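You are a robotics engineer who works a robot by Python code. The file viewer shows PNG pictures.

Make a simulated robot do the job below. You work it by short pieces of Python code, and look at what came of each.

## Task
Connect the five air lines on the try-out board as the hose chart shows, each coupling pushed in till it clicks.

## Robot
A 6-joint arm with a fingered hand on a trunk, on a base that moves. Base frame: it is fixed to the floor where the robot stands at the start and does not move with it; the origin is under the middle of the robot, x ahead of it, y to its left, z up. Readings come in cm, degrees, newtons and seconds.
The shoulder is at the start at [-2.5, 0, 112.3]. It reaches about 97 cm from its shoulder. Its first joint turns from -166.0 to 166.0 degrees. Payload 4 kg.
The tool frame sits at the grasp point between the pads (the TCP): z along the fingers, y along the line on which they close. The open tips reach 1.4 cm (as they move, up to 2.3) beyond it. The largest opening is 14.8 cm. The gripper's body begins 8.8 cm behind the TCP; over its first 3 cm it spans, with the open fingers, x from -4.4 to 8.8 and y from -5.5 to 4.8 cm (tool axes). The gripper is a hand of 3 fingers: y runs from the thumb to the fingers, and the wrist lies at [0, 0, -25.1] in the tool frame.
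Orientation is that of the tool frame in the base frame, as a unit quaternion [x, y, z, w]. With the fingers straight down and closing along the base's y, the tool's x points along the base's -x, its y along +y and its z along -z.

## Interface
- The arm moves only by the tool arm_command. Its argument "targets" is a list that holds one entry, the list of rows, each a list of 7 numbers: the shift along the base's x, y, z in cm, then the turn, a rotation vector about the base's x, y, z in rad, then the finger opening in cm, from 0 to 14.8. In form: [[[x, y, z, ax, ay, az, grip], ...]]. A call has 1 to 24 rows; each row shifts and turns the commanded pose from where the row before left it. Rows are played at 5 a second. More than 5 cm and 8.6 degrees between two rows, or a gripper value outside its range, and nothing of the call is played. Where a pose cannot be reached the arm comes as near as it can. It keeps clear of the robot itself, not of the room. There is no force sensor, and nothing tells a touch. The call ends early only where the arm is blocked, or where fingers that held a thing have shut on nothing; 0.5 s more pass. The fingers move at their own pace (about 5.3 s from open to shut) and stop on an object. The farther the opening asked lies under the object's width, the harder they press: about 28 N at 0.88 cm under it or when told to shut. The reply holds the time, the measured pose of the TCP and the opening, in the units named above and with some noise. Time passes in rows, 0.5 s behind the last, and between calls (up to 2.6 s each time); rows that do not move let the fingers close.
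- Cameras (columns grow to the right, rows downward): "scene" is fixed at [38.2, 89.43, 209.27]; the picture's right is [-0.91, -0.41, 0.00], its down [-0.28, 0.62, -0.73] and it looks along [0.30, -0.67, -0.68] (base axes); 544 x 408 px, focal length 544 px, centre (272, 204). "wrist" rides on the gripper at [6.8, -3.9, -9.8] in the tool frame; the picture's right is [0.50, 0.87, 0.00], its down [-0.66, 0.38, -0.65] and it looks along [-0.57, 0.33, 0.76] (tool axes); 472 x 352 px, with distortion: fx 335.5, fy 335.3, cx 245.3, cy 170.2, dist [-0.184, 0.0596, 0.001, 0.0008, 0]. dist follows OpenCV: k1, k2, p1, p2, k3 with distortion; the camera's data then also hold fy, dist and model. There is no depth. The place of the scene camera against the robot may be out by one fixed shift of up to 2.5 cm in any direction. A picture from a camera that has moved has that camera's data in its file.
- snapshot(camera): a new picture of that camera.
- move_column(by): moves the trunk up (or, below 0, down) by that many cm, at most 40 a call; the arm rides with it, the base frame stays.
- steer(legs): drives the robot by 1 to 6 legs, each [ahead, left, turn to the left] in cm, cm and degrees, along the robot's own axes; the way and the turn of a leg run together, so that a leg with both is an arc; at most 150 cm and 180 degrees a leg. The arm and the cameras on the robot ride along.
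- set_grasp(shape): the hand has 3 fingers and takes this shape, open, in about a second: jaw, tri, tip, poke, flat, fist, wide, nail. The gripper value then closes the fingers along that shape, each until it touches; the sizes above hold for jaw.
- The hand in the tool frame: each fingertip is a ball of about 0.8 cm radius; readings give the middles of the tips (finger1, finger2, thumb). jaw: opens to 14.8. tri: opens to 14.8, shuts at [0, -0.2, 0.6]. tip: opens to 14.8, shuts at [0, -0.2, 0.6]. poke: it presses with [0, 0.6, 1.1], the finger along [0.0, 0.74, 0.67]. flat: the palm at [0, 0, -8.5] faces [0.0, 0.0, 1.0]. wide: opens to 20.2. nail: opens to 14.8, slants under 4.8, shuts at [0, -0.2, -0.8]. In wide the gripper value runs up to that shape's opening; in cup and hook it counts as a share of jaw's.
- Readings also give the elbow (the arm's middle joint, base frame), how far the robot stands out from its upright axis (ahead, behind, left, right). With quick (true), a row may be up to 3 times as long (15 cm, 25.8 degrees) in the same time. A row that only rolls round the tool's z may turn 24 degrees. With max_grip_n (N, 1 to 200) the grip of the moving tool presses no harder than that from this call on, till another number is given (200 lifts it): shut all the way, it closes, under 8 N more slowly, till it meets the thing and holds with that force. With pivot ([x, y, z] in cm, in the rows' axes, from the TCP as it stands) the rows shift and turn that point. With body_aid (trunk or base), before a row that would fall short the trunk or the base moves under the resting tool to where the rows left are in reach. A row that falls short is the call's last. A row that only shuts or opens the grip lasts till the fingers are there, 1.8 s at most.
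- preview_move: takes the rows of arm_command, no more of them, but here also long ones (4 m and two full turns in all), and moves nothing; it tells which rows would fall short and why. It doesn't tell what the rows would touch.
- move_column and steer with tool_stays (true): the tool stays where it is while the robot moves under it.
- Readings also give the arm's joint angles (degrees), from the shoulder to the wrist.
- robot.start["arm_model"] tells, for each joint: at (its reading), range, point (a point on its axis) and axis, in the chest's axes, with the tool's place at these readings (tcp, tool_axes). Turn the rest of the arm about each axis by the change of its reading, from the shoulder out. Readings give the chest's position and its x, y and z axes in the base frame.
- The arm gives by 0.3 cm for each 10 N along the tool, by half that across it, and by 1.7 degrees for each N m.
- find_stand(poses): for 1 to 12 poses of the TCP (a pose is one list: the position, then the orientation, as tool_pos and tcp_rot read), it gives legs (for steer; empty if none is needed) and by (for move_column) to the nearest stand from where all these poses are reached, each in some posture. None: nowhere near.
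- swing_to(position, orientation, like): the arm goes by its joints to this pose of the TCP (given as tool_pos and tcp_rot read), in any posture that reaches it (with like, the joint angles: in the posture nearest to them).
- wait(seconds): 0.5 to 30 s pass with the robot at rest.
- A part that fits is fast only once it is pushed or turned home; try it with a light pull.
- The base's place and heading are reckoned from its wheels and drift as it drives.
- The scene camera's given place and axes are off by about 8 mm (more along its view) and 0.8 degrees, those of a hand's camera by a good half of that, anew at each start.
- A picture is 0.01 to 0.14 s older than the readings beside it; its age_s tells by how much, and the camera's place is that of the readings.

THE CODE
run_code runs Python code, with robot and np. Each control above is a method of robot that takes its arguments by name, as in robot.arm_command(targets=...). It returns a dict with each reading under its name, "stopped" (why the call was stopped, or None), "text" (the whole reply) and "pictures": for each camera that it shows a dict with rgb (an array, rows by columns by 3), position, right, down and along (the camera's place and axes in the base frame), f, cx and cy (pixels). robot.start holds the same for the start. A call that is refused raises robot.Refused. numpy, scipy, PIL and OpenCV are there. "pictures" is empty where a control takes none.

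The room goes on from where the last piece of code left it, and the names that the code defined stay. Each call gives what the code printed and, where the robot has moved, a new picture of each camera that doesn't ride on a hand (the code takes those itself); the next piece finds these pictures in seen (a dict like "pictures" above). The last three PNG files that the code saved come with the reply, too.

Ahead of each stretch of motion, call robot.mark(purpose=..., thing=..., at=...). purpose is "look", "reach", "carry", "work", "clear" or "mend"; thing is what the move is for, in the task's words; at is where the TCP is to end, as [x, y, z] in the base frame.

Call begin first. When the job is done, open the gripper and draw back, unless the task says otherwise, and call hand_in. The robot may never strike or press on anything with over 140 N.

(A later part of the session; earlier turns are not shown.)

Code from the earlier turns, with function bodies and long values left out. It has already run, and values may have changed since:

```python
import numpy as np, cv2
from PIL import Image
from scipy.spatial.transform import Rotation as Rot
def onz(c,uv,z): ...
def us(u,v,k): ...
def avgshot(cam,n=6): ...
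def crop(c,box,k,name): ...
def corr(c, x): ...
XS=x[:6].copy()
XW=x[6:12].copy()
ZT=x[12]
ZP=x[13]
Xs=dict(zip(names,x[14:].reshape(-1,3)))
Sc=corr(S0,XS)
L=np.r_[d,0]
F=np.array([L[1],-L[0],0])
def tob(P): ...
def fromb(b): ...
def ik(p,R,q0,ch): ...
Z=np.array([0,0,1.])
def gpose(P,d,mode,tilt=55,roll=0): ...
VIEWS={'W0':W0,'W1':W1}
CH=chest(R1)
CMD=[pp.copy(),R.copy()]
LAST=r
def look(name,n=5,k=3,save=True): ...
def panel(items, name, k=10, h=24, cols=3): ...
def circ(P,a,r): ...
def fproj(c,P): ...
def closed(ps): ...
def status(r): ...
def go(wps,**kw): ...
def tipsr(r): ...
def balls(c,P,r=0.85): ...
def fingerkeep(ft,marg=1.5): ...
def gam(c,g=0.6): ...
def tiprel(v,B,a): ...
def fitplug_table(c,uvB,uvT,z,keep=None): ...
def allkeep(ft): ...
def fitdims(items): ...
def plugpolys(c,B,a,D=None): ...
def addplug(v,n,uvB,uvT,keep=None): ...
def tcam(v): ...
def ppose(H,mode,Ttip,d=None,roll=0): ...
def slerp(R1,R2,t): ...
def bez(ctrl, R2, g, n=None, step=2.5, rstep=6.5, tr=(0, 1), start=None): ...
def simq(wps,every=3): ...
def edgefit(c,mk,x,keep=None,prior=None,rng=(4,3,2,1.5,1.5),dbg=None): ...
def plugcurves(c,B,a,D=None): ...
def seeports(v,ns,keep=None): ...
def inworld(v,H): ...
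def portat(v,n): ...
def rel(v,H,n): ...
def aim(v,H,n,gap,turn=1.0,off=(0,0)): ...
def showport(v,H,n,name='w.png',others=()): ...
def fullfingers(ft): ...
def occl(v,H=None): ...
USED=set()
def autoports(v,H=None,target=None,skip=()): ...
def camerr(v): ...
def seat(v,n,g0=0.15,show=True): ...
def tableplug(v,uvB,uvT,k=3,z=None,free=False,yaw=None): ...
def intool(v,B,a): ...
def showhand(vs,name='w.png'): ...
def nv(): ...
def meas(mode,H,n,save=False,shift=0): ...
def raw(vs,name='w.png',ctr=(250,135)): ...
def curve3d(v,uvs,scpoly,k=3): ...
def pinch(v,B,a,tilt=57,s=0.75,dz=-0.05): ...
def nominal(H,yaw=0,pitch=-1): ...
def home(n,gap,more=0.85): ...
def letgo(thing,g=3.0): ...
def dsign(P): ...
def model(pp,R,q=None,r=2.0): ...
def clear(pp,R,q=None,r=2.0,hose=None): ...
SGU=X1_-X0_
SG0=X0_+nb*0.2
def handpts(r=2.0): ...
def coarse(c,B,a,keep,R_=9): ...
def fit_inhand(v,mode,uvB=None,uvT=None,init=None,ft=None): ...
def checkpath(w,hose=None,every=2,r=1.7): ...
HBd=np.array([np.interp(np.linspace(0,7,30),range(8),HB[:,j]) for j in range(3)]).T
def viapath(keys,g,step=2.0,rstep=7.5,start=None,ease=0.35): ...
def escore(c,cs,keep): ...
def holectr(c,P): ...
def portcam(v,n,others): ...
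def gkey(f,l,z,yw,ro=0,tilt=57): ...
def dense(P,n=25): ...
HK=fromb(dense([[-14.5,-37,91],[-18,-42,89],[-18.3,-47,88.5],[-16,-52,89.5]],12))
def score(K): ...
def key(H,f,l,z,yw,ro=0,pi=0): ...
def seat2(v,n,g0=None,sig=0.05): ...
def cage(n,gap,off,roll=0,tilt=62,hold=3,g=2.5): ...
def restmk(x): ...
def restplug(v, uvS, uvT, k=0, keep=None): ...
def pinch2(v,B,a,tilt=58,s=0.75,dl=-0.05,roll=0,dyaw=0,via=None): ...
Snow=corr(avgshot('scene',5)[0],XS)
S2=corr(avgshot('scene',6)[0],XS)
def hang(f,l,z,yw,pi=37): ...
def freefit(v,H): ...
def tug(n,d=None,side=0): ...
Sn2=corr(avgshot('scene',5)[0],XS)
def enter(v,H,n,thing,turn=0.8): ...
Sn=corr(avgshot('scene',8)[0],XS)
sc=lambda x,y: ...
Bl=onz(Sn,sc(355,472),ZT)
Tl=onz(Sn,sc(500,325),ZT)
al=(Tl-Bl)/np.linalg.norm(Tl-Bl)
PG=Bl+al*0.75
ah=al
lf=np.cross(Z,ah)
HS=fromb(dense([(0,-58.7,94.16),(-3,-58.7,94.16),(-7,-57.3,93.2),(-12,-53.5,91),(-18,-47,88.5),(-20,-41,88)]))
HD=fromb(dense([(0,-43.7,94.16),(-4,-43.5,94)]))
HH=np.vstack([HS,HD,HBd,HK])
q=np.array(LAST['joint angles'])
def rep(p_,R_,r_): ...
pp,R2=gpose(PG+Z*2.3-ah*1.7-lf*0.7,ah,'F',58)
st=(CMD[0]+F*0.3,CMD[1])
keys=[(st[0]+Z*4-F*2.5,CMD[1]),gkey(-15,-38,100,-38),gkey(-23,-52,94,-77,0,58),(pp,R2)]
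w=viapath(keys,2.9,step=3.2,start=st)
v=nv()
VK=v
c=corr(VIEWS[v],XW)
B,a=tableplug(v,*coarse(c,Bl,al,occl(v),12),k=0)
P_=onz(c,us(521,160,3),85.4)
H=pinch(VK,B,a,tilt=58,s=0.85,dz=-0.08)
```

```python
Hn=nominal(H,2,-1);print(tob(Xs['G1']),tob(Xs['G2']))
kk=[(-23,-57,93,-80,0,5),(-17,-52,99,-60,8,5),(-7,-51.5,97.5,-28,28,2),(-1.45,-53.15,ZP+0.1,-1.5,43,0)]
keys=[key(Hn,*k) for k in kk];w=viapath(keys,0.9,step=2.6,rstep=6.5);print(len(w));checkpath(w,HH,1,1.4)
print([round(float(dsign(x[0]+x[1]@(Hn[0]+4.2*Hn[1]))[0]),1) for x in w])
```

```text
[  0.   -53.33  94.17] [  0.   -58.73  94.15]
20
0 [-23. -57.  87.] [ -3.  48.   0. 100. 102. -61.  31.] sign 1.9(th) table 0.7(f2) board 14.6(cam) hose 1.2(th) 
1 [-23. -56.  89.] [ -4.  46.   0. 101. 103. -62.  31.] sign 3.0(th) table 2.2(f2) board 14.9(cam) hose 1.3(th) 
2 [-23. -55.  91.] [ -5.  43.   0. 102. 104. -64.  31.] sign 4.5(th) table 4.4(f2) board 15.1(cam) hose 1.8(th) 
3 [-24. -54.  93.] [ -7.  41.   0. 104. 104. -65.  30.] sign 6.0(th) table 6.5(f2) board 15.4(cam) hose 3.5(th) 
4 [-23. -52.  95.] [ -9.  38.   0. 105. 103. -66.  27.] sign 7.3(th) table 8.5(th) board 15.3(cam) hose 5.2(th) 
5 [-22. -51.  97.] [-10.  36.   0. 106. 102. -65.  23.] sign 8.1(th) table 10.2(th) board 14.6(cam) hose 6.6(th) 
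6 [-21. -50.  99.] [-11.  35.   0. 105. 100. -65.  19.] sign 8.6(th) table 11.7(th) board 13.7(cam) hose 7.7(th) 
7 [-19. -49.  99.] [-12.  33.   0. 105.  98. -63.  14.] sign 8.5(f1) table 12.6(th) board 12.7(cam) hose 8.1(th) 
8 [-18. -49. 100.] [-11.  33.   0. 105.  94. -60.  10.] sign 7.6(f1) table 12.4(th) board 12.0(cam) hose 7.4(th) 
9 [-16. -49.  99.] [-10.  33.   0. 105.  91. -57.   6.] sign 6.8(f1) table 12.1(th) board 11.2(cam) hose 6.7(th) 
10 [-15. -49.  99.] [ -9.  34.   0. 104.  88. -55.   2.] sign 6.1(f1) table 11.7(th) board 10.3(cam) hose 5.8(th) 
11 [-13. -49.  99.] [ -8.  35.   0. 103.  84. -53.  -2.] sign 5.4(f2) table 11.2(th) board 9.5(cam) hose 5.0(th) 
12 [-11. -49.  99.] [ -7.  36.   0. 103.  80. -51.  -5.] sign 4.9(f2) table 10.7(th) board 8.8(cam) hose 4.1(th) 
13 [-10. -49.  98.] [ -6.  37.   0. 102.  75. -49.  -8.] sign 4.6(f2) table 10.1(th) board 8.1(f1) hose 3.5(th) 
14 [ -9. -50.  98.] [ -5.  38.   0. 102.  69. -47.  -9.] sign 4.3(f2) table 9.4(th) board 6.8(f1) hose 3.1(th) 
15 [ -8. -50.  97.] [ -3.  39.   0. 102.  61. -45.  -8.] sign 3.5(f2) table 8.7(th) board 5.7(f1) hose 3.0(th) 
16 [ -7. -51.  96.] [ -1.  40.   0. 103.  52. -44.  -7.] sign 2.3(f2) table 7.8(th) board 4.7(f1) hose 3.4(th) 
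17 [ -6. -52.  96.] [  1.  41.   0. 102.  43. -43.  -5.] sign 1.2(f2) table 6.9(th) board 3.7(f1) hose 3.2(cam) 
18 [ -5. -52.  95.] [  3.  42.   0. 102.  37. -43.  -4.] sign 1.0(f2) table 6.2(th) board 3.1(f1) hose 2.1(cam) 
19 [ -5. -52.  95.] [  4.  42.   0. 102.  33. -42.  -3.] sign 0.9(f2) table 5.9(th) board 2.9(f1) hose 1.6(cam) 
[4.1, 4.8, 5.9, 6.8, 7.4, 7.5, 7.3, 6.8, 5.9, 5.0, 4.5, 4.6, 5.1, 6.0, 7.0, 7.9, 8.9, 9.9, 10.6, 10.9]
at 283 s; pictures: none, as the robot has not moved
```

```python
robot.mark(purpose='carry',thing='blue air line coupling to GRIPPER OPEN',at=list(map(float,keys[-1][0])))
r=go(w);v,H,e=meas('F',H,'G1',save=True);showport(v,H,'G1','a.png');Hf=freefit(v,H);_=rel(v,Hf,'G1')
Sn=corr(avgshot('scene',4)[0],XS);crop(Sn,(200,110,400,310),5,'s.png')
```

```text
t 287.6 stopped None tcp [ -4.72 -52.47  94.81] err [ 0.14 -0.08 -0.02] rot [ 0.11  0.03 -0.04] w 1.6 tips [[0.83, 0.5, 0.35], [-1.25, 0.81, 0.58], [0.03, -1.38, 0.49]] q [3.9, 42.5, 0.0, 101.7, 33.2, -41.9, -3.3]
W120 s 0.83 delta 0.14 yaw -2.6 pitch -4.8 tip [0.7  0.62 3.52] px [273.74 100.24] dists [1.65, 1.29, 1.26] rms 0.28 n 59
W120 ports {'G1': [0.7, 0.2]}
tip-port (f,l,z) [-1.32 -0.34 -0.06] yaw,pitch [-7.36  0.35]
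camerr [ 0.14 -0.13 -0.02]
W120 tip [0.75 0.58 3.37] a [0.39 0.3  0.87] rms 0.25 [0.04 0.03 0.07 0.01 0.01]
tip-port (f,l,z) [-1.43 -0.21 -0.03] yaw,pitch [-8.68  0.46]
at 288 s; pictures: scene, w.png, a.png, s.png
```

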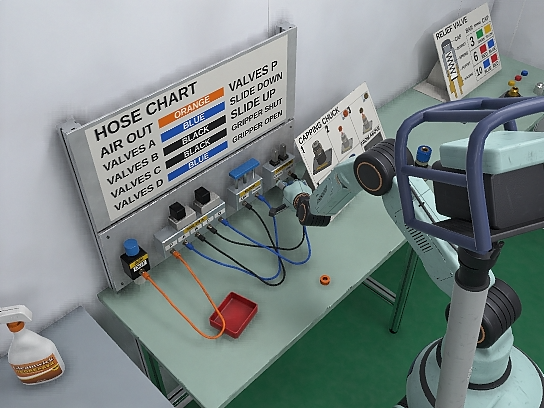

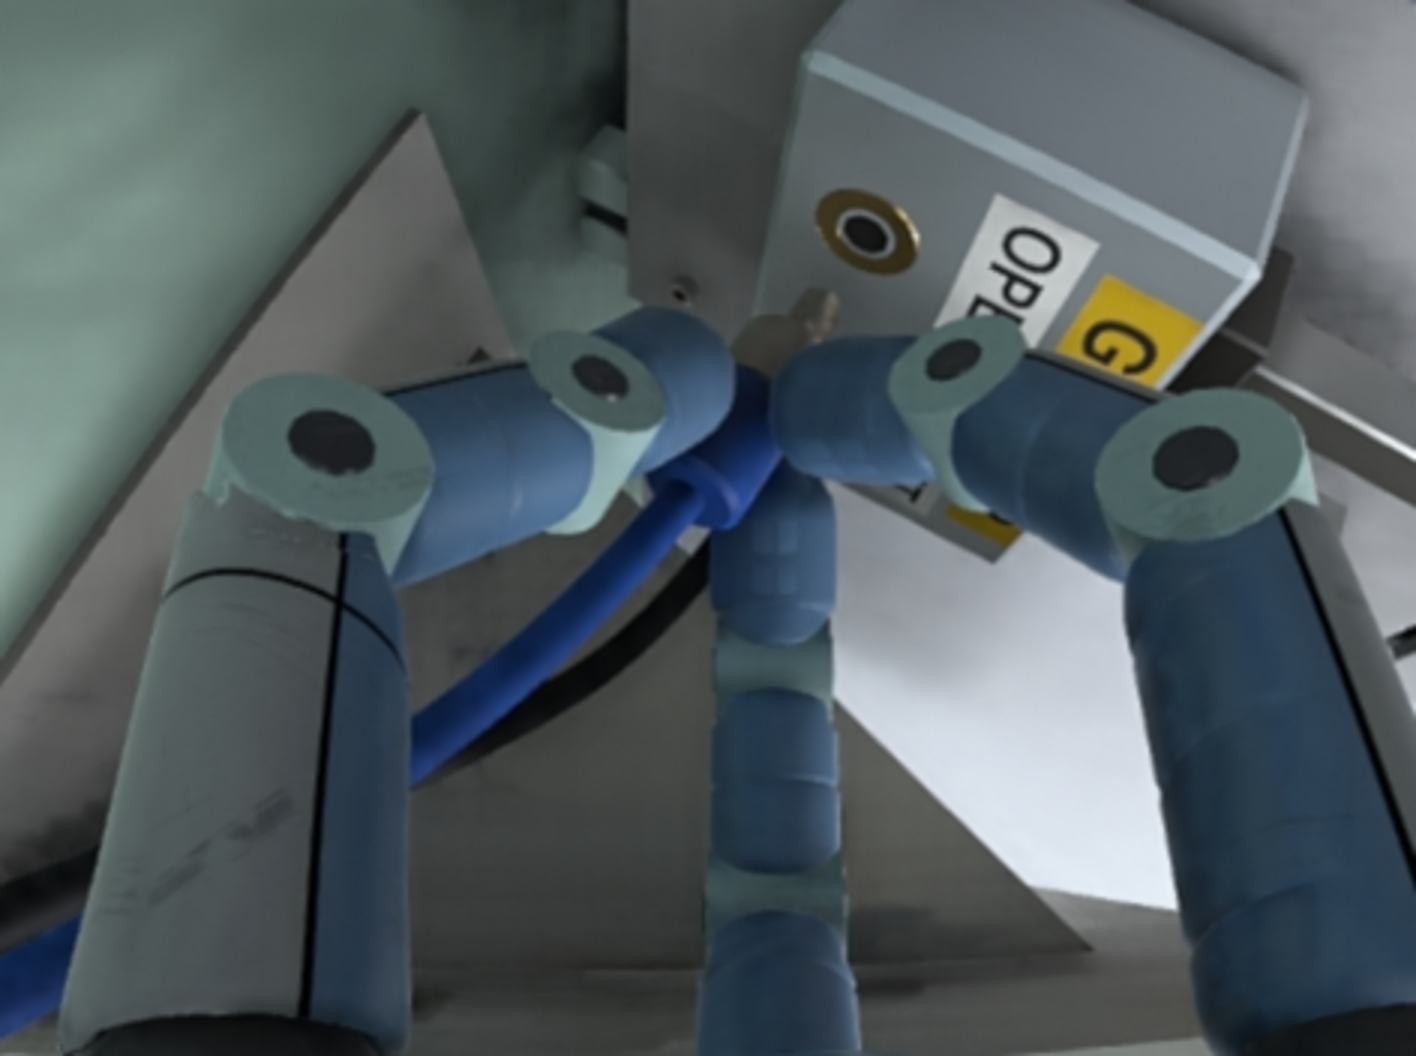

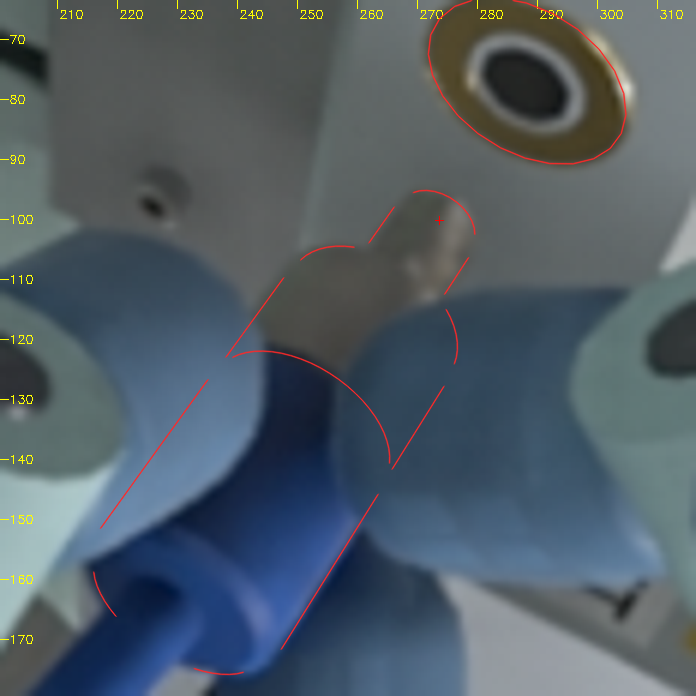

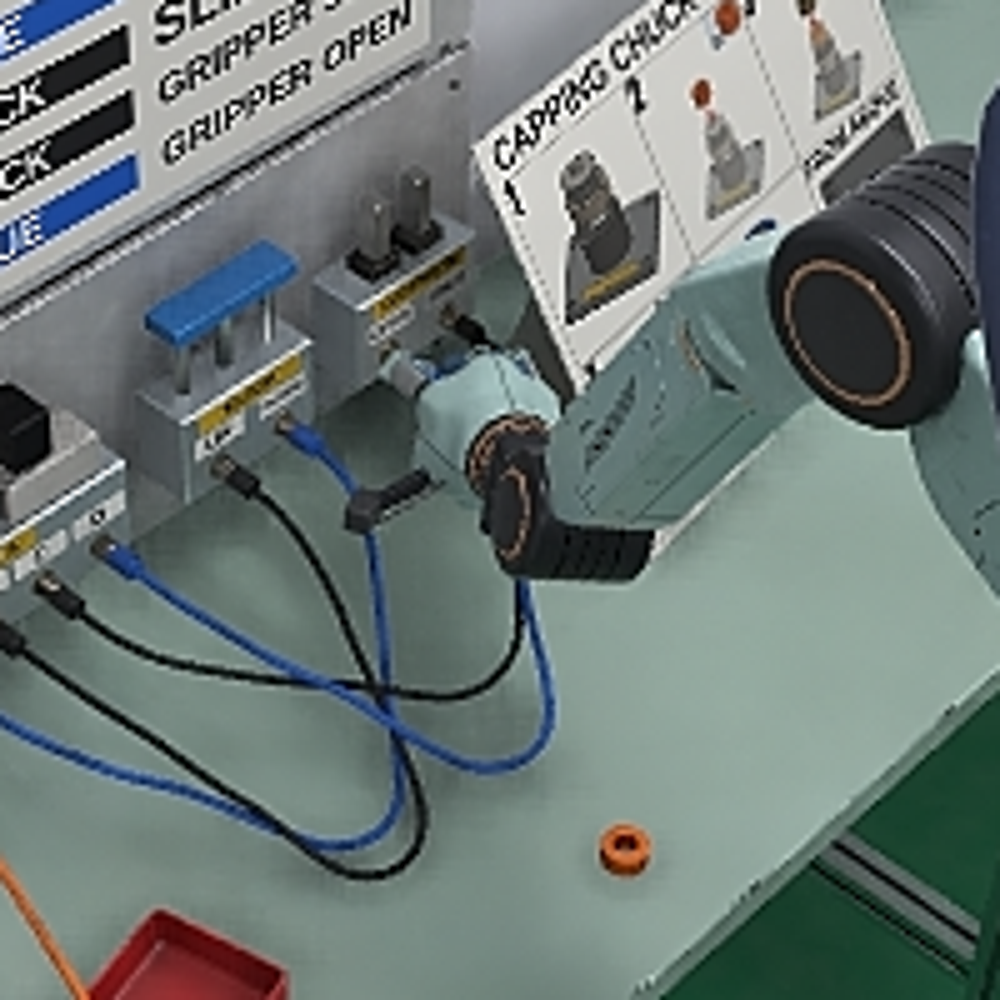

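```python
Hm=((H[0]+Hf[0])/2,(H[1]+Hf[1])/np.linalg.norm(H[1]+Hf[1]));q=np.array(LAST['joint angles'])
pp,R=aim(v,Hm,'G1',0.4,turn=0.9);T_=pp+R@(Hm[0]+4.2*Hm[1])
for ro in(0,4,8,12):
    dR=Rot.from_rotvec(-F*np.radians(ro)).as_matrix();print(ro);rep(T_+dR@(pp-T_),dR@R,1.4)
# check the sign's left edge against the scene picture
for t_ in(0,0.55,1): print(tob(SG0+SGU*t_),(fproj(Sn,SG0+SGU*t_)[0]-[200,110]+.5)*5)
```

```text
tip-port (f,l,z) [-1.38 -0.28 -0.05] yaw,pitch [-8.02  0.4 ]
0
[  7.  42.   0. 102.  19. -39.   3.] {'f1': [7.2, 5.8], 'f2': [0.7, 2.8], 'th': [6.6, 3.7], 'body': [4.2, 5.9], 'cam': [10.4, 1.8], 'wrist': [14.0, 12.8], 'fore': [14.7, 12.9]}
4
[  6.  43.   0. 102.  22. -42.  -2.] {'f1': [7.7, 5.3], 'f2': [0.9, 3.0], 'th': [6.7, 3.5], 'body': [4.5, 5.8], 'cam': [10.7, 1.0], 'wrist': [14.2, 12.2], 'fore': [14.9, 12.3]}
8
[  5.  44.   0. 102.  24. -44.  -6.] {'f1': [8.1, 4.8], 'f2': [1.1, 3.2], 'th': [6.7, 3.3], 'body': [4.8, 5.6], 'cam': [10.9, 0.3], 'wrist': [14.4, 11.6], 'fore': [15.1, 11.6]}
12
[  5.  45.   0. 102.  26. -47. -11.] {'f1': [8.5, 4.4], 'f2': [1.4, 3.3], 'th': [6.7, 3.1], 'body': [5.1, 5.4], 'cam': [11.1, -0.4], 'wrist': [14.5, 10.9], 'fore': [15.3, 10.9]}
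[-18.93 -57.4   85.47] [646.56 561.26]
[-10.75 -56.33  99.7 ] [550.41 341.57]
[ -4.07 -55.46 111.34] [466.37 149.54]
at 288 s; pictures: none, as the robot has not moved
```

```python
dR=Rot.from_rotvec(-F*np.radians(3)).as_matrix()
r=go([(T_+dR@(pp-T_)+Z*0.03,dR@R,0.9,4)]);v,H,e=meas('F',H,'G1');showport(v,H,'G1','a.png');Hf=freefit(v,H);_=rel(v,Hf,'G1')
```

```text
t 288.8 stopped None tcp [ -3.78 -52.72  94.87] err [ 0.21 -0.22 -0.03] rot [0.08 0.2  0.34] w 1.61 tips [[0.83, 0.5, 0.35], [-1.25, 0.81, 0.58], [0.03, -1.38, 0.49]] q [6.6, 42.6, 0.0, 101.7, 20.7, -40.7, -0.3]
W121 s 0.86 delta 0.14 yaw -1.9 pitch -4.7 tip [0.7  0.58 3.5 ] px [272.98 100.04] dists [1.65, 1.29, 1.26] rms 0.14 n 60
W121 ports {'G1': [1.1, 0.2]}
tip-port (f,l,z) [-0.43 -0.02  0.06] yaw,pitch [ 0.55 -0.55]
camerr [ 0.08 -0.12  0.07]
W121 tip [0.74 0.54 3.39] a [0.4  0.29 0.87] rms 0.15 [0.05 0.03 0.08 0.01 0.01]
tip-port (f,l,z) [-0.52  0.06  0.07] yaw,pitch [-0.63 -0.52]
at 289 s; pictures: scene, a.png
```

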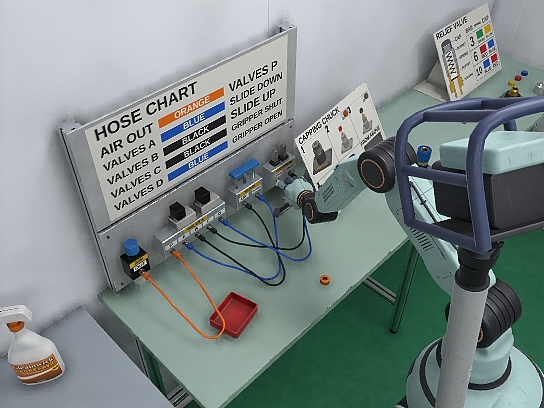

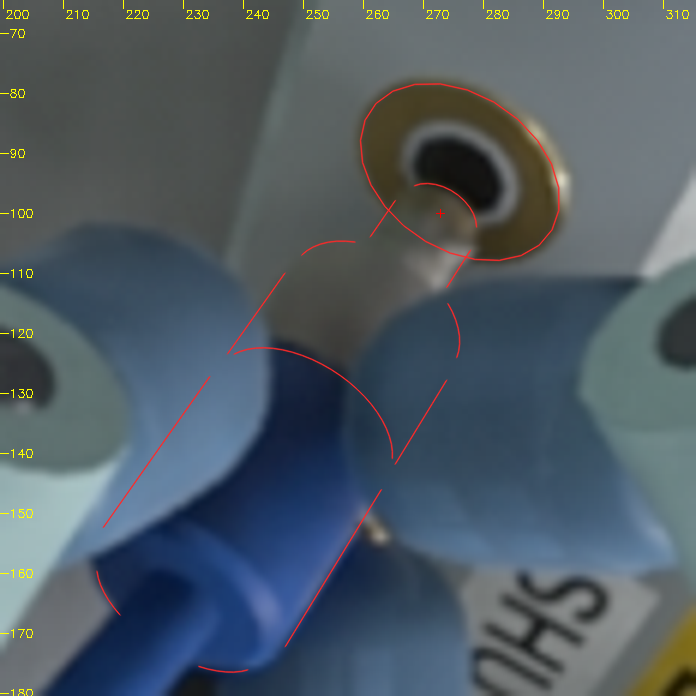

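```python
pp=CMD[0]+F*0.36+L*0.02-Z*0.04;R=CMD[1].copy()
robot.mark(purpose='work',thing='blue coupling into GRIPPER OPEN',at=list(map(float,pp+F*1.3)))
go([(pp,R,0.9,2),(pp+F*1.15,R,0.9,4)]);v=nv();look(v,save=False);camerr(v);t=seat2(v,'G1',0.55);panel([t,t[:2]],'w.png',k=5,h=50)
for ro in(30,36,42): 
    up=Rot.from_rotvec(-F*np.radians(ro)).apply(Z);rep(*gpose(Xs['G1']-F*2.83-up*0.58-Z*0.05,F,'F',62,ro),2.05)
rep(CMD[0]-F*0.3,CMD[1],2.2)
```

```text
t 290.5 stopped None tcp [ -2.67 -52.62  94.99] err [-0.19 -0.13  0.13] rot [0.11 0.28 0.17] w 1.66 tips [[0.49, 0.33, 0.06], [-1.23, 0.79, 0.53], [-0.03, -1.44, 0.53]] q [6.4, 43.8, 0.0, 98.8, 21.9, -39.0, -1.6]
camerr [-0.15 -0.08  0.07]
W122 G1 gap 0.50 yaw,pitch [ 1.97 -0.84] rms 0.22 33 port shift [0.   0.15 0.1 ]
 tips s,l,up [[1.24, 1.02, 0.98], [1.01, -0.81, 0.97], [0.94, 0.91, -0.89]]
[ 10.  43.   0. 100.   8. -37.  24.] {'f1': [5.4, 5.5], 'f2': [0.1, 1.2], 'th': [6.2, 4.1], 'body': [2.6, 5.1], 'cam': [8.7, 3.2], 'wrist': [12.2, 12.5], 'fore': [12.8, 12.8]}
[  8.  44.   0. 100.  13. -40.  15.] {'f1': [6.2, 5.6], 'f2': [0.4, 1.6], 'th': [6.4, 3.8], 'body': [3.0, 5.0], 'cam': [9.1, 2.0], 'wrist': [12.4, 11.9], 'fore': [13.1, 12.1]}
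[  7.  45.   0. 100.  17. -43.   7.] {'f1': [6.9, 5.7], 'f2': [0.7, 1.9], 'th': [6.5, 3.5], 'body': [3.5, 4.8], 'cam': [9.6, 0.9], 'wrist': [12.6, 11.1], 'fore': [13.4, 11.3]}
[  6.  44.   0.  99.  22. -40.  -2.] {'f1': [7.8, 5.3], 'f2': [1.2, 2.8], 'th': [6.9, 4.1], 'body': [4.2, 5.8], 'cam': [10.3, 0.8], 'wrist': [13.3, 11.9], 'fore': [14.1, 11.9]}
at 290 s; pictures: scene, w.png
```

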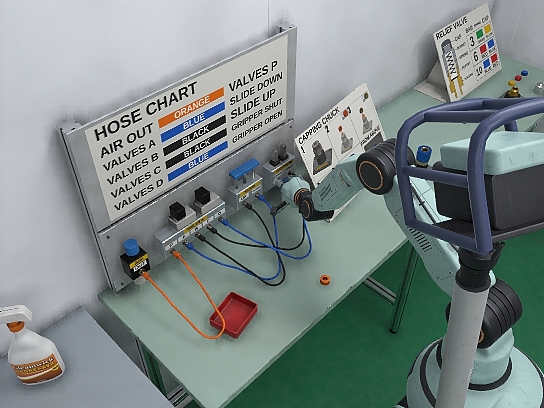

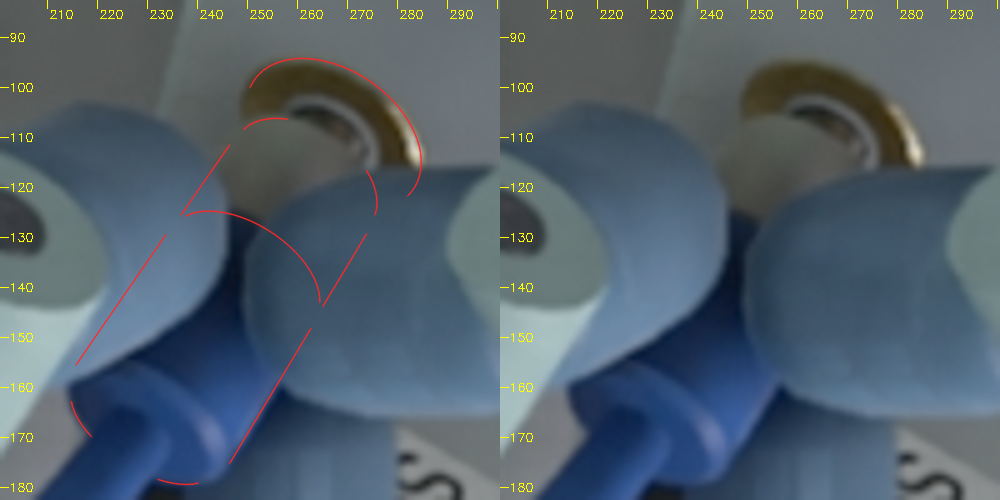

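```python
v=cage('G1',0.52,(0.15,-0.17,-0.04),roll=43,tilt=61,g=2.7);panel([cage.t,cage.t[:2]],'w.png',k=5,h=50)
```

```text
t 292.4 stopped None tcp [ -2.84 -53.05  94.57] err [ 0.23 -0.21  0.06] rot [-0.07  0.18  0.14] w 2.71 tips [[1.66, 0.96, 0.48], [-1.76, 1.13, 0.53], [-0.01, -2.13, 0.68]] q [7.0, 44.5, 0.0, 99.8, 19.1, -42.1, 4.5]
camerr [ 0.06 -0.15  0.08]
W123 G1 gap 0.92 yaw,pitch [-9.56  0.4 ] rms 0.16 79 port shift [-0.   -0.14 -0.01]
 tips s,l,up [[2.05, 1.18, 1.5], [1.23, -2.1, 0.92], [0.86, 0.47, -1.73]]
at 292 s; pictures: scene, w.png
```

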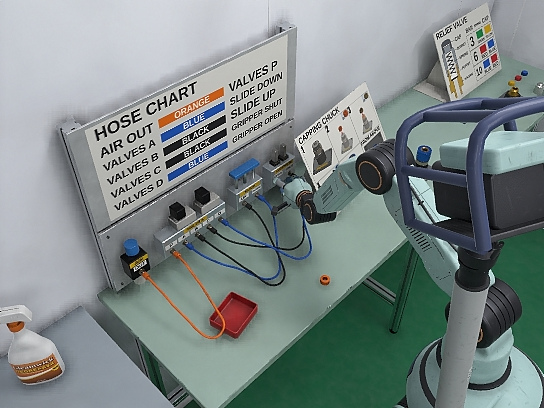

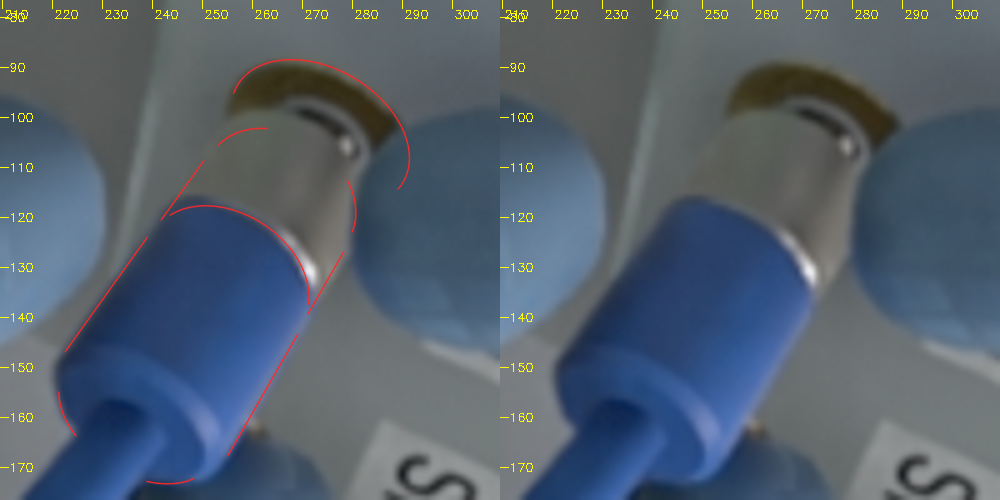

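```python
p0,R=CMD[0].copy(),CMD[1].copy()
go([(p0,R,0.0,1),(p0+F*1.5-Z*0.05-L*0.1,R,0.0,5)],max_grip_n=22);v=nv();look(v,save=False);camerr(v);home.t=t=seat2(v,'G1',-0.05);panel([t,t[:2]],'w.png',k=5,h=50)
```

```text
t 294.9 stopped None tcp [ -2.04 -52.86  94.66] err [-0.47  0.07  0.2 ] rot [-0.14 -0.11  0.07] w 1.38 tips [[0.91, 0.56, 0.46], [-1.03, 0.66, 0.54], [-0.09, -1.47, 0.49]] q [6.9, 45.3, 0.0, 97.7, 19.5, -40.9, 4.0]
camerr [-0.5   0.12  0.25]
W124 G1 gap -0.05 yaw,pitch [-1.37 -1.74] rms 0.31 43 port shift [-0.    0.22  0.  ]
 tips s,l,up [[1.75, 0.74, 1.05], [1.09, -1.05, 0.67], [0.93, 0.5, -1.05]]
at 295 s; pictures: scene, w.png
```

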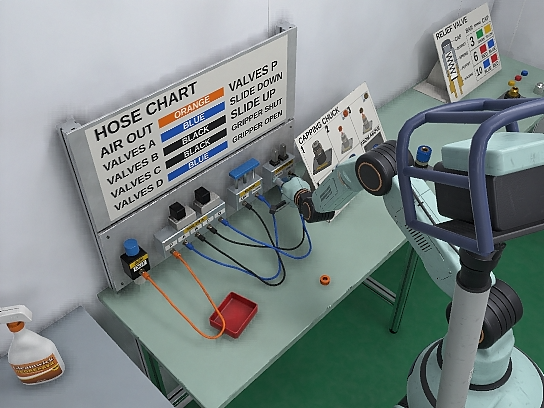

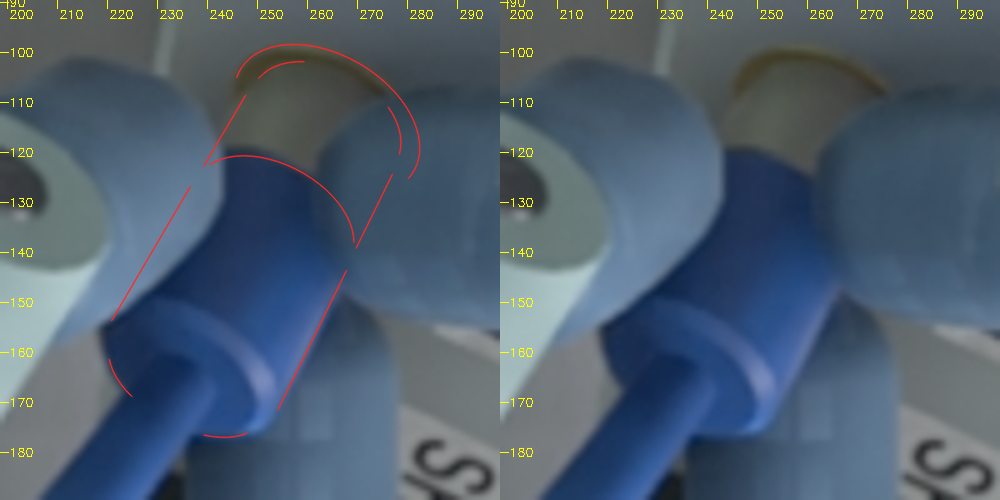

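```python
ok=tug('G1',1.15,Z*0.1+L*0.15)
up=Rot.from_rotvec(-F*np.radians(43)).apply(Z);st=(CMD[0]+F*0.3,CMD[1])
keys=[(st[0]+up*3.2-F*1.0+L*0.4,CMD[1]),gkey(-9,-46,101,0,25),gkey(-22,-36,112,0,0,62)]
w=viapath(keys,3.0,step=2.8,start=st);checkpath([st]+w,HH,1,2.3)
```

```text
t 295.9 stopped None tcp [ -2.24 -53.03  94.63] err [ 0.47 -0.24  0.07] rot [-0.12 -0.26  0.3 ] w 1.35 tips [[1.0, 0.68, 0.56], [-0.91, 0.66, 0.48], [-0.09, -1.47, 0.49]] q [6.9, 45.0, 0.0, 98.7, 19.1, -41.8, 4.4]
camerr [ 0.48 -0.05  0.04]
W125 G1 gap -0.06 yaw,pitch [-1.29 -1.95] rms 0.38 48 port shift [-0.    0.14 -0.07]
 tips s,l,up [[1.72, 0.8, 1.1], [0.9, -0.88, 0.68], [0.77, 0.55, -1.1]]
TUG G1 True 0.48
0 [ -2. -53.  95.] [  7.  45.   0.  99.  20. -42.   4.] sign 1.2(f2) table 5.0(th) board 0.1(f1) hose 0.6(cam) 
1 [ -3. -52.  95.] [  6.  44.   0. 100.  21. -42.   3.] sign 1.4(f2) table 5.6(th) board 0.3(f1) hose 1.3(cam) 
2 [ -3. -51.  96.] [  5.  42.   0. 102.  23. -42.   2.] sign 1.8(f2) table 6.8(th) board 0.8(f1) hose 2.8(cam) 
3 [ -4. -49.  98.] [  3.  38.   0. 105.  25. -40.   2.] sign 2.2(f2) table 8.6(th) board 1.9(f1) hose 2.6(th) 
4 [ -6. -48. 100.] [  2.  33.   0. 108.  26. -37.   6.] sign 3.3(f2) table 10.5(th) board 3.6(f1) hose 3.2(th) 
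5 [ -8. -46. 101.] [  2.  29.   0. 112.  26. -32.  12.] sign 5.0(f2) table 12.5(th) board 5.4(f1) hose 4.7(th) 
6 [-10. -45. 102.] [  2.  24.   0. 115.  24. -28.  18.] sign 7.0(f2) table 14.4(th) board 7.1(f1) hose 6.3(th) 
7 [-11. -44. 104.] [  1.  20.   0. 118.  22. -25.  25.] sign 9.1(f2) table 16.3(th) board 8.9(f1) hose 8.2(th) 
8 [-13. -42. 105.] [  1.  16.   0. 121.  19. -24.  31.] sign 11.2(f2) table 17.9(th) board 10.6(f1) hose 10.2(th) 
9 [-15. -41. 107.] [  0.  13.   0. 124.  16. -23.  36.] sign 13.4(f2) table 19.5(th) board 12.4(f1) hose 12.4(th) 
10 [-17. -40. 108.] [ -1.   9.   0. 127.  14. -24.  40.] sign 15.6(f2) table 21.1(th) board 14.2(f1) hose 14.6(th) 
11 [-18. -39. 110.] [ -2.   5.   0. 130.  13. -24.  44.] sign 17.9(f2) table 22.7(th) board 16.0(f1) hose 16.8(th) 
12 [-20. -37. 111.] [ -3.   1.   0. 133.  12. -24.  47.] sign 20.3(f2) table 24.3(th) board 17.9(f1) hose 18.9(th) 
13 [-21. -36. 113.] [ -4.  -2.   0. 135.  12. -23.  50.] sign 22.0(f2) table 25.4(th) board 19.2(f1) hose 20.4(f2) 
14 [-22. -36. 113.] [ -5.  -3.   0. 136.  12. -23.  51.] sign 22.9(f2) table 25.9(f2) board 19.8(f1) hose 21.0(f2)
at 296 s; pictures: scene, t.png
```

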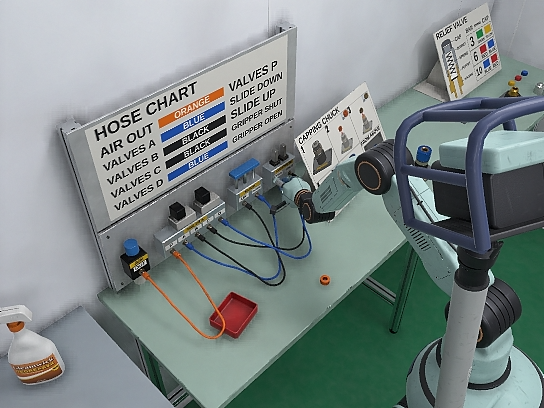

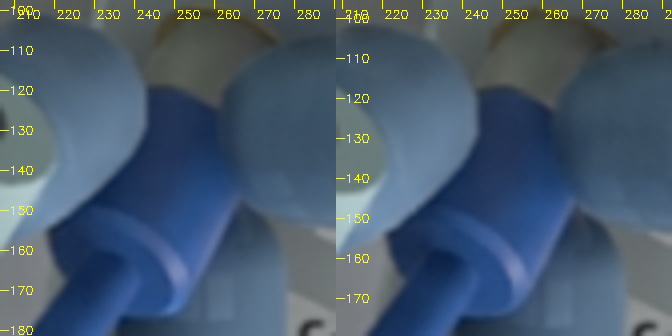

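```python
keys[-1]=gkey(-24,-40,109,0,0,64)
w=viapath(keys,3.0,step=2.8,start=st);w=[(x[0],x[1],3.0 if i<6 else 8.0,1) for i,x in enumerate(w)];q_=simq(w,5)
robot.mark(purpose='clear',thing='blue coupling in GRIPPER OPEN',at=list(map(float,keys[-1][0])))
go([(st[0],st[1],0.0,1),(st[0],st[1],3.0,1)],max_grip_n=10)
r=go(w);v=nv();look(v,n=8)
Sn=corr(avgshot('scene',10)[0],XS);crop(Sn,(100,100,380,360),5,'s.png')
d=np.abs(Sn['rgb'].astype(float)-Sc['rgb']).max(-1);Image.fromarray(np.vstack([np.hstack([Sc['rgb'],Sn['rgb']]),np.hstack([np.repeat(np.clip(d*3,0,255).astype('u1')[...,None],3,2)]*2)])).save('d.png')
```

```text
0 [ -3. -52.  95.] [  6.  44.   0. 100.  21. -42.   3.] 
5 [-10. -45. 103.] [  2.  23.   0. 115.  23. -27.  20.] 
10 [-22. -41. 109.] [  2.   4.   0. 138.  -1. -32.  57.] 
12 [-24. -40. 110.] [  3.  -1.   0. 142.  -5. -34.  63.] 
max step 8.9
t 297.0 stopped None tcp [ -2.22 -52.93  94.52] err [ 0.19 -0.15 -0.04] rot [-0.01  0.1   0.2 ] w 3.19 tips [[1.9, 1.11, 0.54], [-1.97, 1.18, 0.45], [-0.05, -2.27, 0.58]] q [6.8, 45.0, 0.0, 98.5, 19.6, -41.3, 4.0]
t 300.1 stopped None tcp [-23.99 -40.18 110.13] err [ 0.17 -0.18  0.08] rot [-0.08 -0.18 -0.06] w 7.95 tips [[4.09, 2.45, 0.63], [-4.06, 2.32, 0.63], [0.02, -4.77, 0.62]] q [3.4, -0.3, 0.0, 142.2, -5.5, -34.0, 63.5]
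at 300 s; pictures: scene, w.png, s.png, d.png
```

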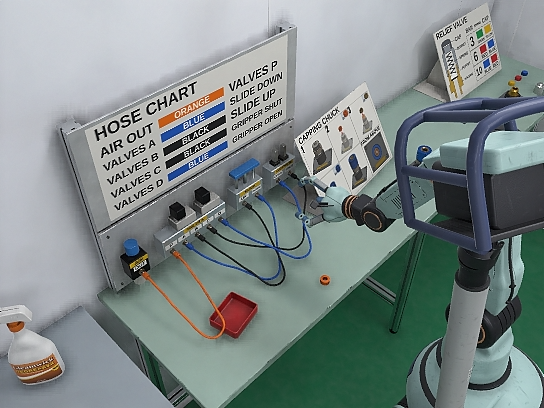

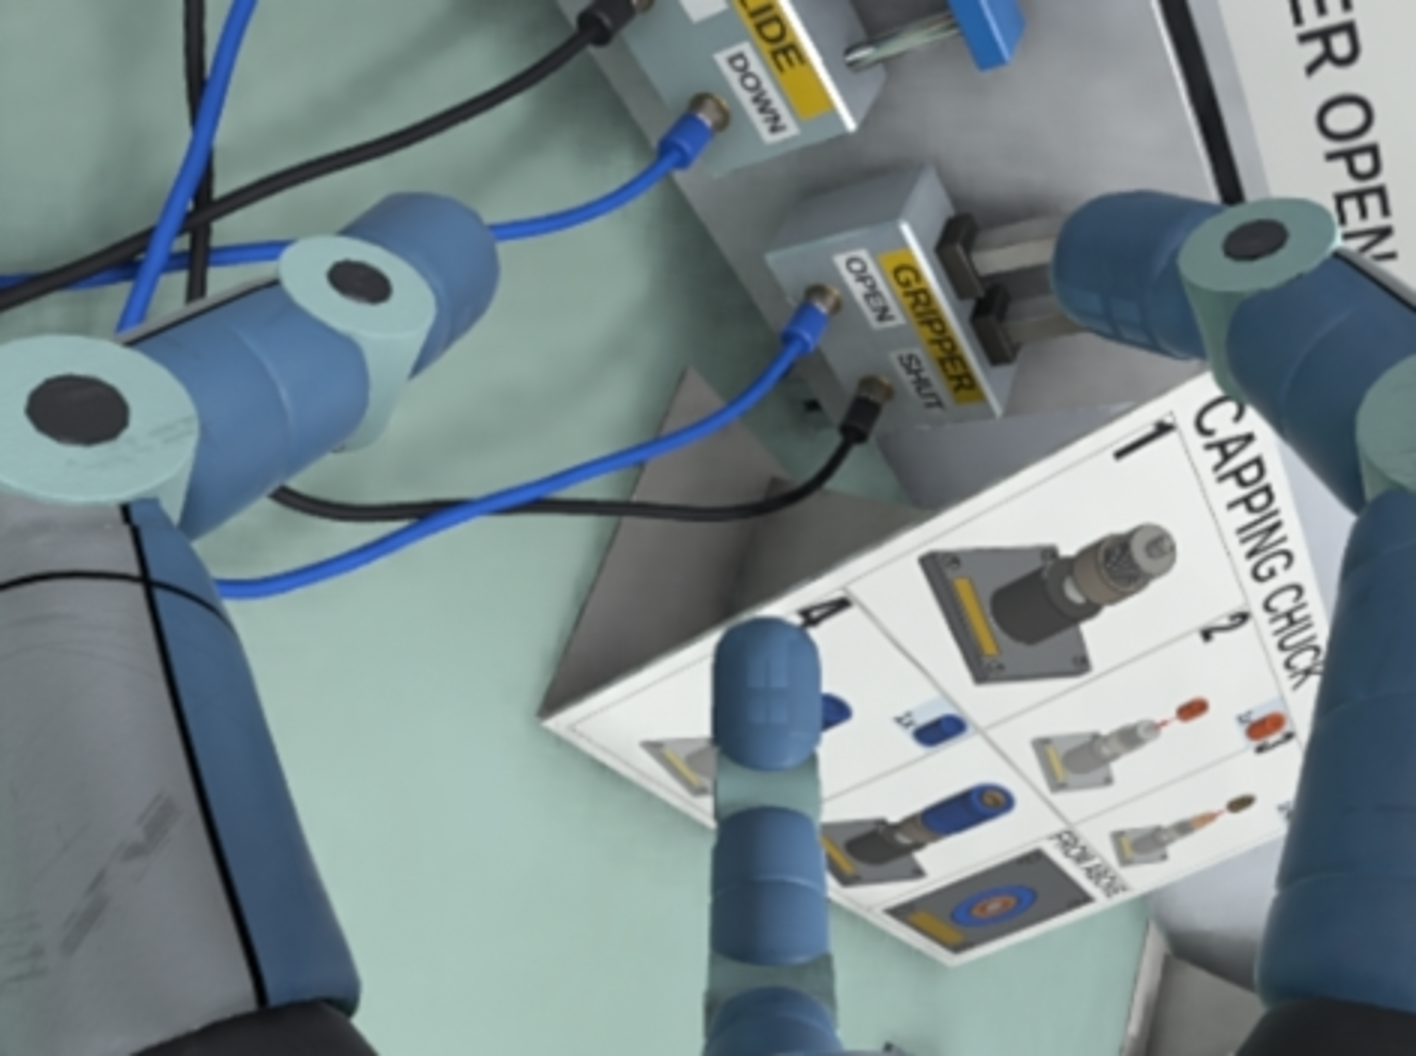

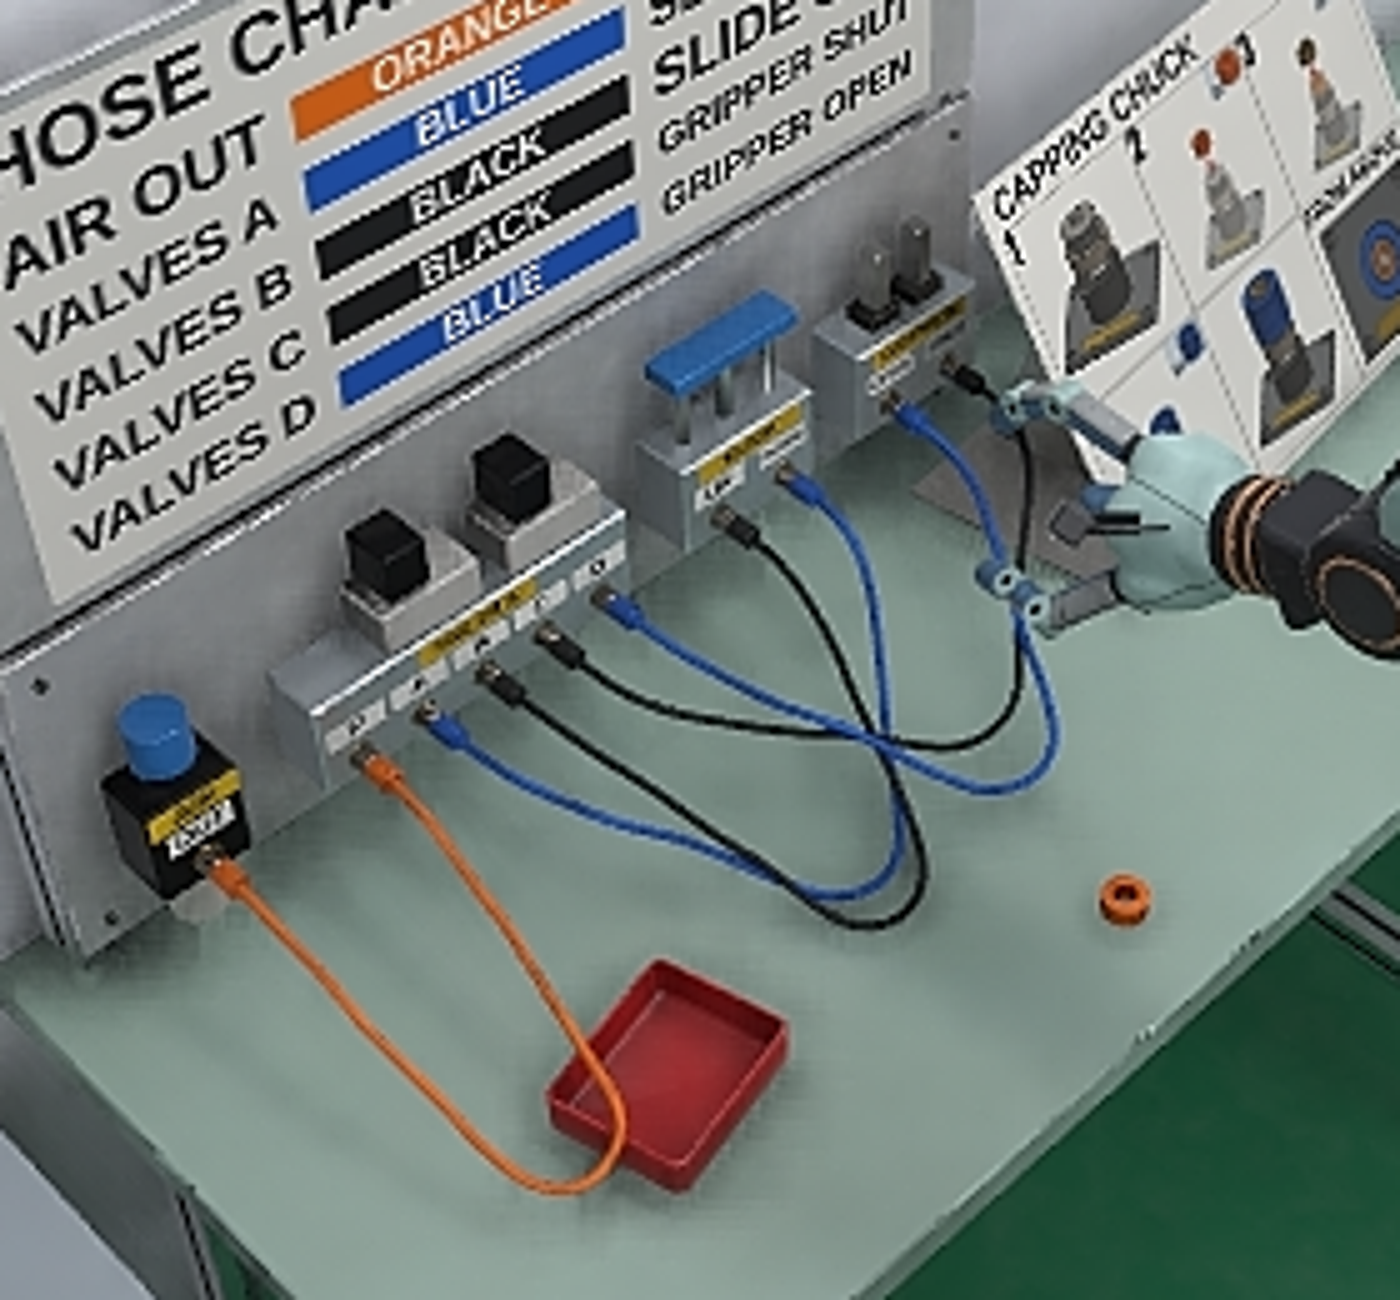

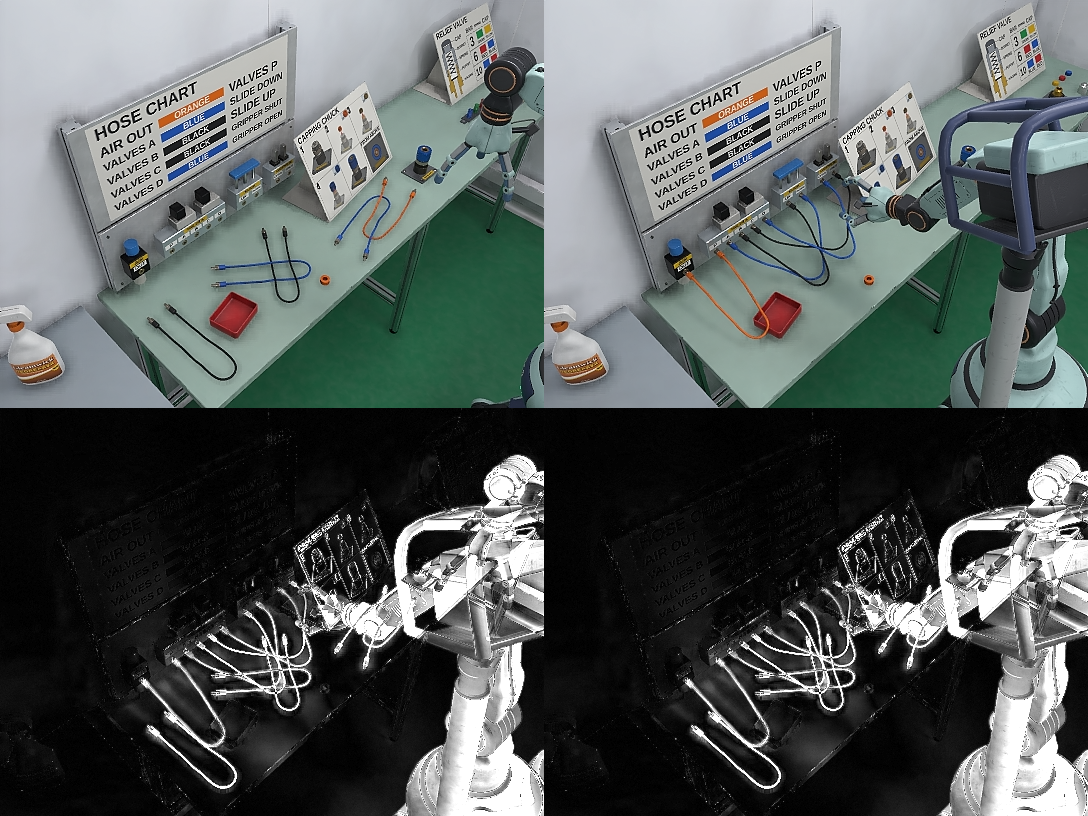

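```python
g=lambda c_:cv2.cvtColor(np.ascontiguousarray(c_['rgb']),cv2.COLOR_RGB2GRAY)
pts=np.float32([[303,140],[322,152],[346,118],[364,106],[325,280],[232,314],[131,247],[30,362]]).reshape(-1,1,2)
for nm,c_ in(('t178',Snow),('t201',S2),('t244',Sn2),('end',Sn)):
    p2,st_,_=cv2.calcOpticalFlowPyrLK(g(Sc),g(c_),pts,None,winSize=(15,15),maxLevel=0);print(nm,(p2-pts).reshape(-1,2).round(1).tolist())
print('cm per px',np.linalg.norm(SG0+SGU-Sn['position'])/544)
its=[(Sn,fproj(Sn,Xs[n]-F*1.5)[0],closed([fproj(Sn,circ(Xs[n]-F*s,F,.72)) for s in(1.2,3.0)])) for n in['OUT','P','A','B','C','D','UP','DOWN','G1','G2']]
panel(its,'a.png',k=13,h=11,cols=5);print(sorted(USED))
```

```text
t178 [[0.6000000238418579, -0.10000000149011612], [0.5, -0.10000000149011612], [0.4000000059604645, -0.20000000298023224], [0.30000001192092896, -0.30000001192092896], [0.0, -0.10000000149011612], [147.0, -53.900001525878906], [-0.0, -0.10000000149011612], [-0.10000000149011612, -0.0]]
t201 [[1.2999999523162842, -0.4000000059604645], [0.4000000059604645, -0.10000000149011612], [0.4000000059604645, -0.20000000298023224], [0.30000001192092896, -0.30000001192092896], [-0.0, -0.10000000149011612], [60.5, 22.799999237060547], [0.0, -0.10000000149011612], [-0.10000000149011612, -0.0]]
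t244 [[0.6000000238418579, -0.10000000149011612], [0.4000000059604645, -0.10000000149011612], [0.4000000059604645, -0.20000000298023224], [0.30000001192092896, -0.30000001192092896], [-0.0, -0.10000000149011612], [0.30000001192092896, -0.800000011920929], [0.0, -0.10000000149011612], [-0.10000000149011612, -0.0]]
end [[0.6000000238418579, -0.10000000149011612], [0.4000000059604645, -0.10000000149011612], [0.4000000059604645, -0.20000000298023224], [0.30000001192092896, -0.30000001192092896], [-0.10000000149011612, -0.10000000149011612], [-0.30000001192092896, -0.30000001192092896], [0.0, -0.10000000149011612], [-0.10000000149011612, -0.0]]
cm per px 0.3021548616958465
['A', 'B', 'C', 'D', 'DOWN', 'G1', 'G2', 'OUT', 'P', 'UP']
at 300 s; pictures: a.png
```

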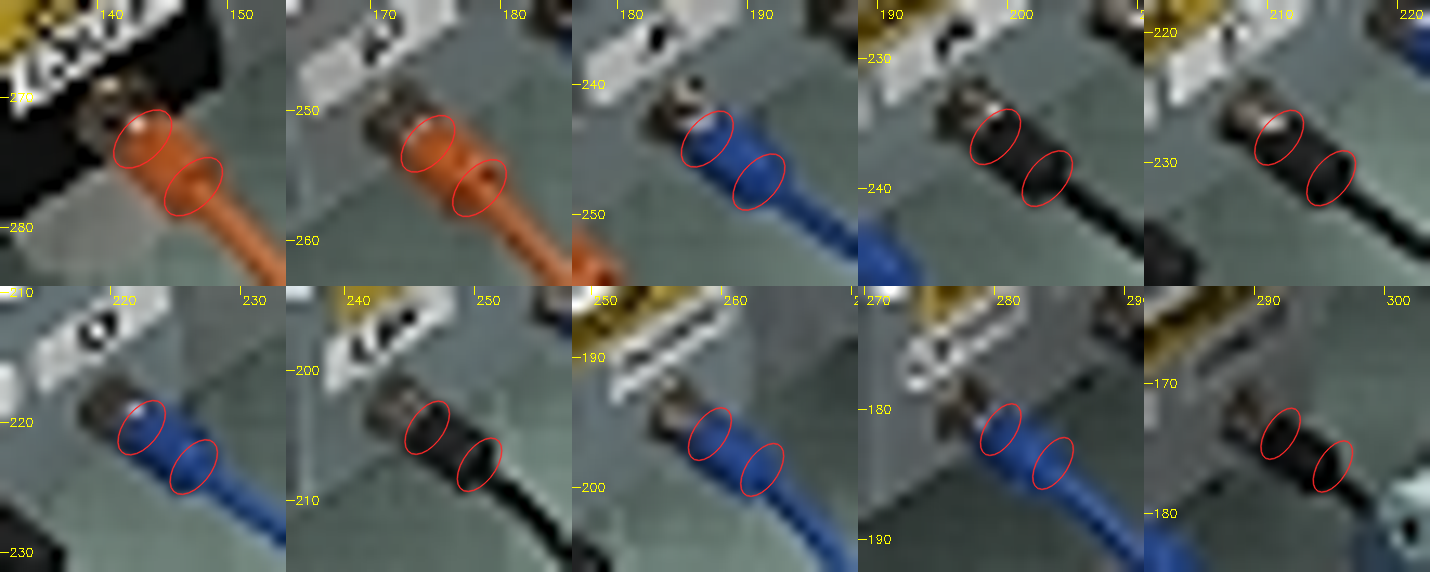

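Request:
hand_in()

```text
Handed in.
```

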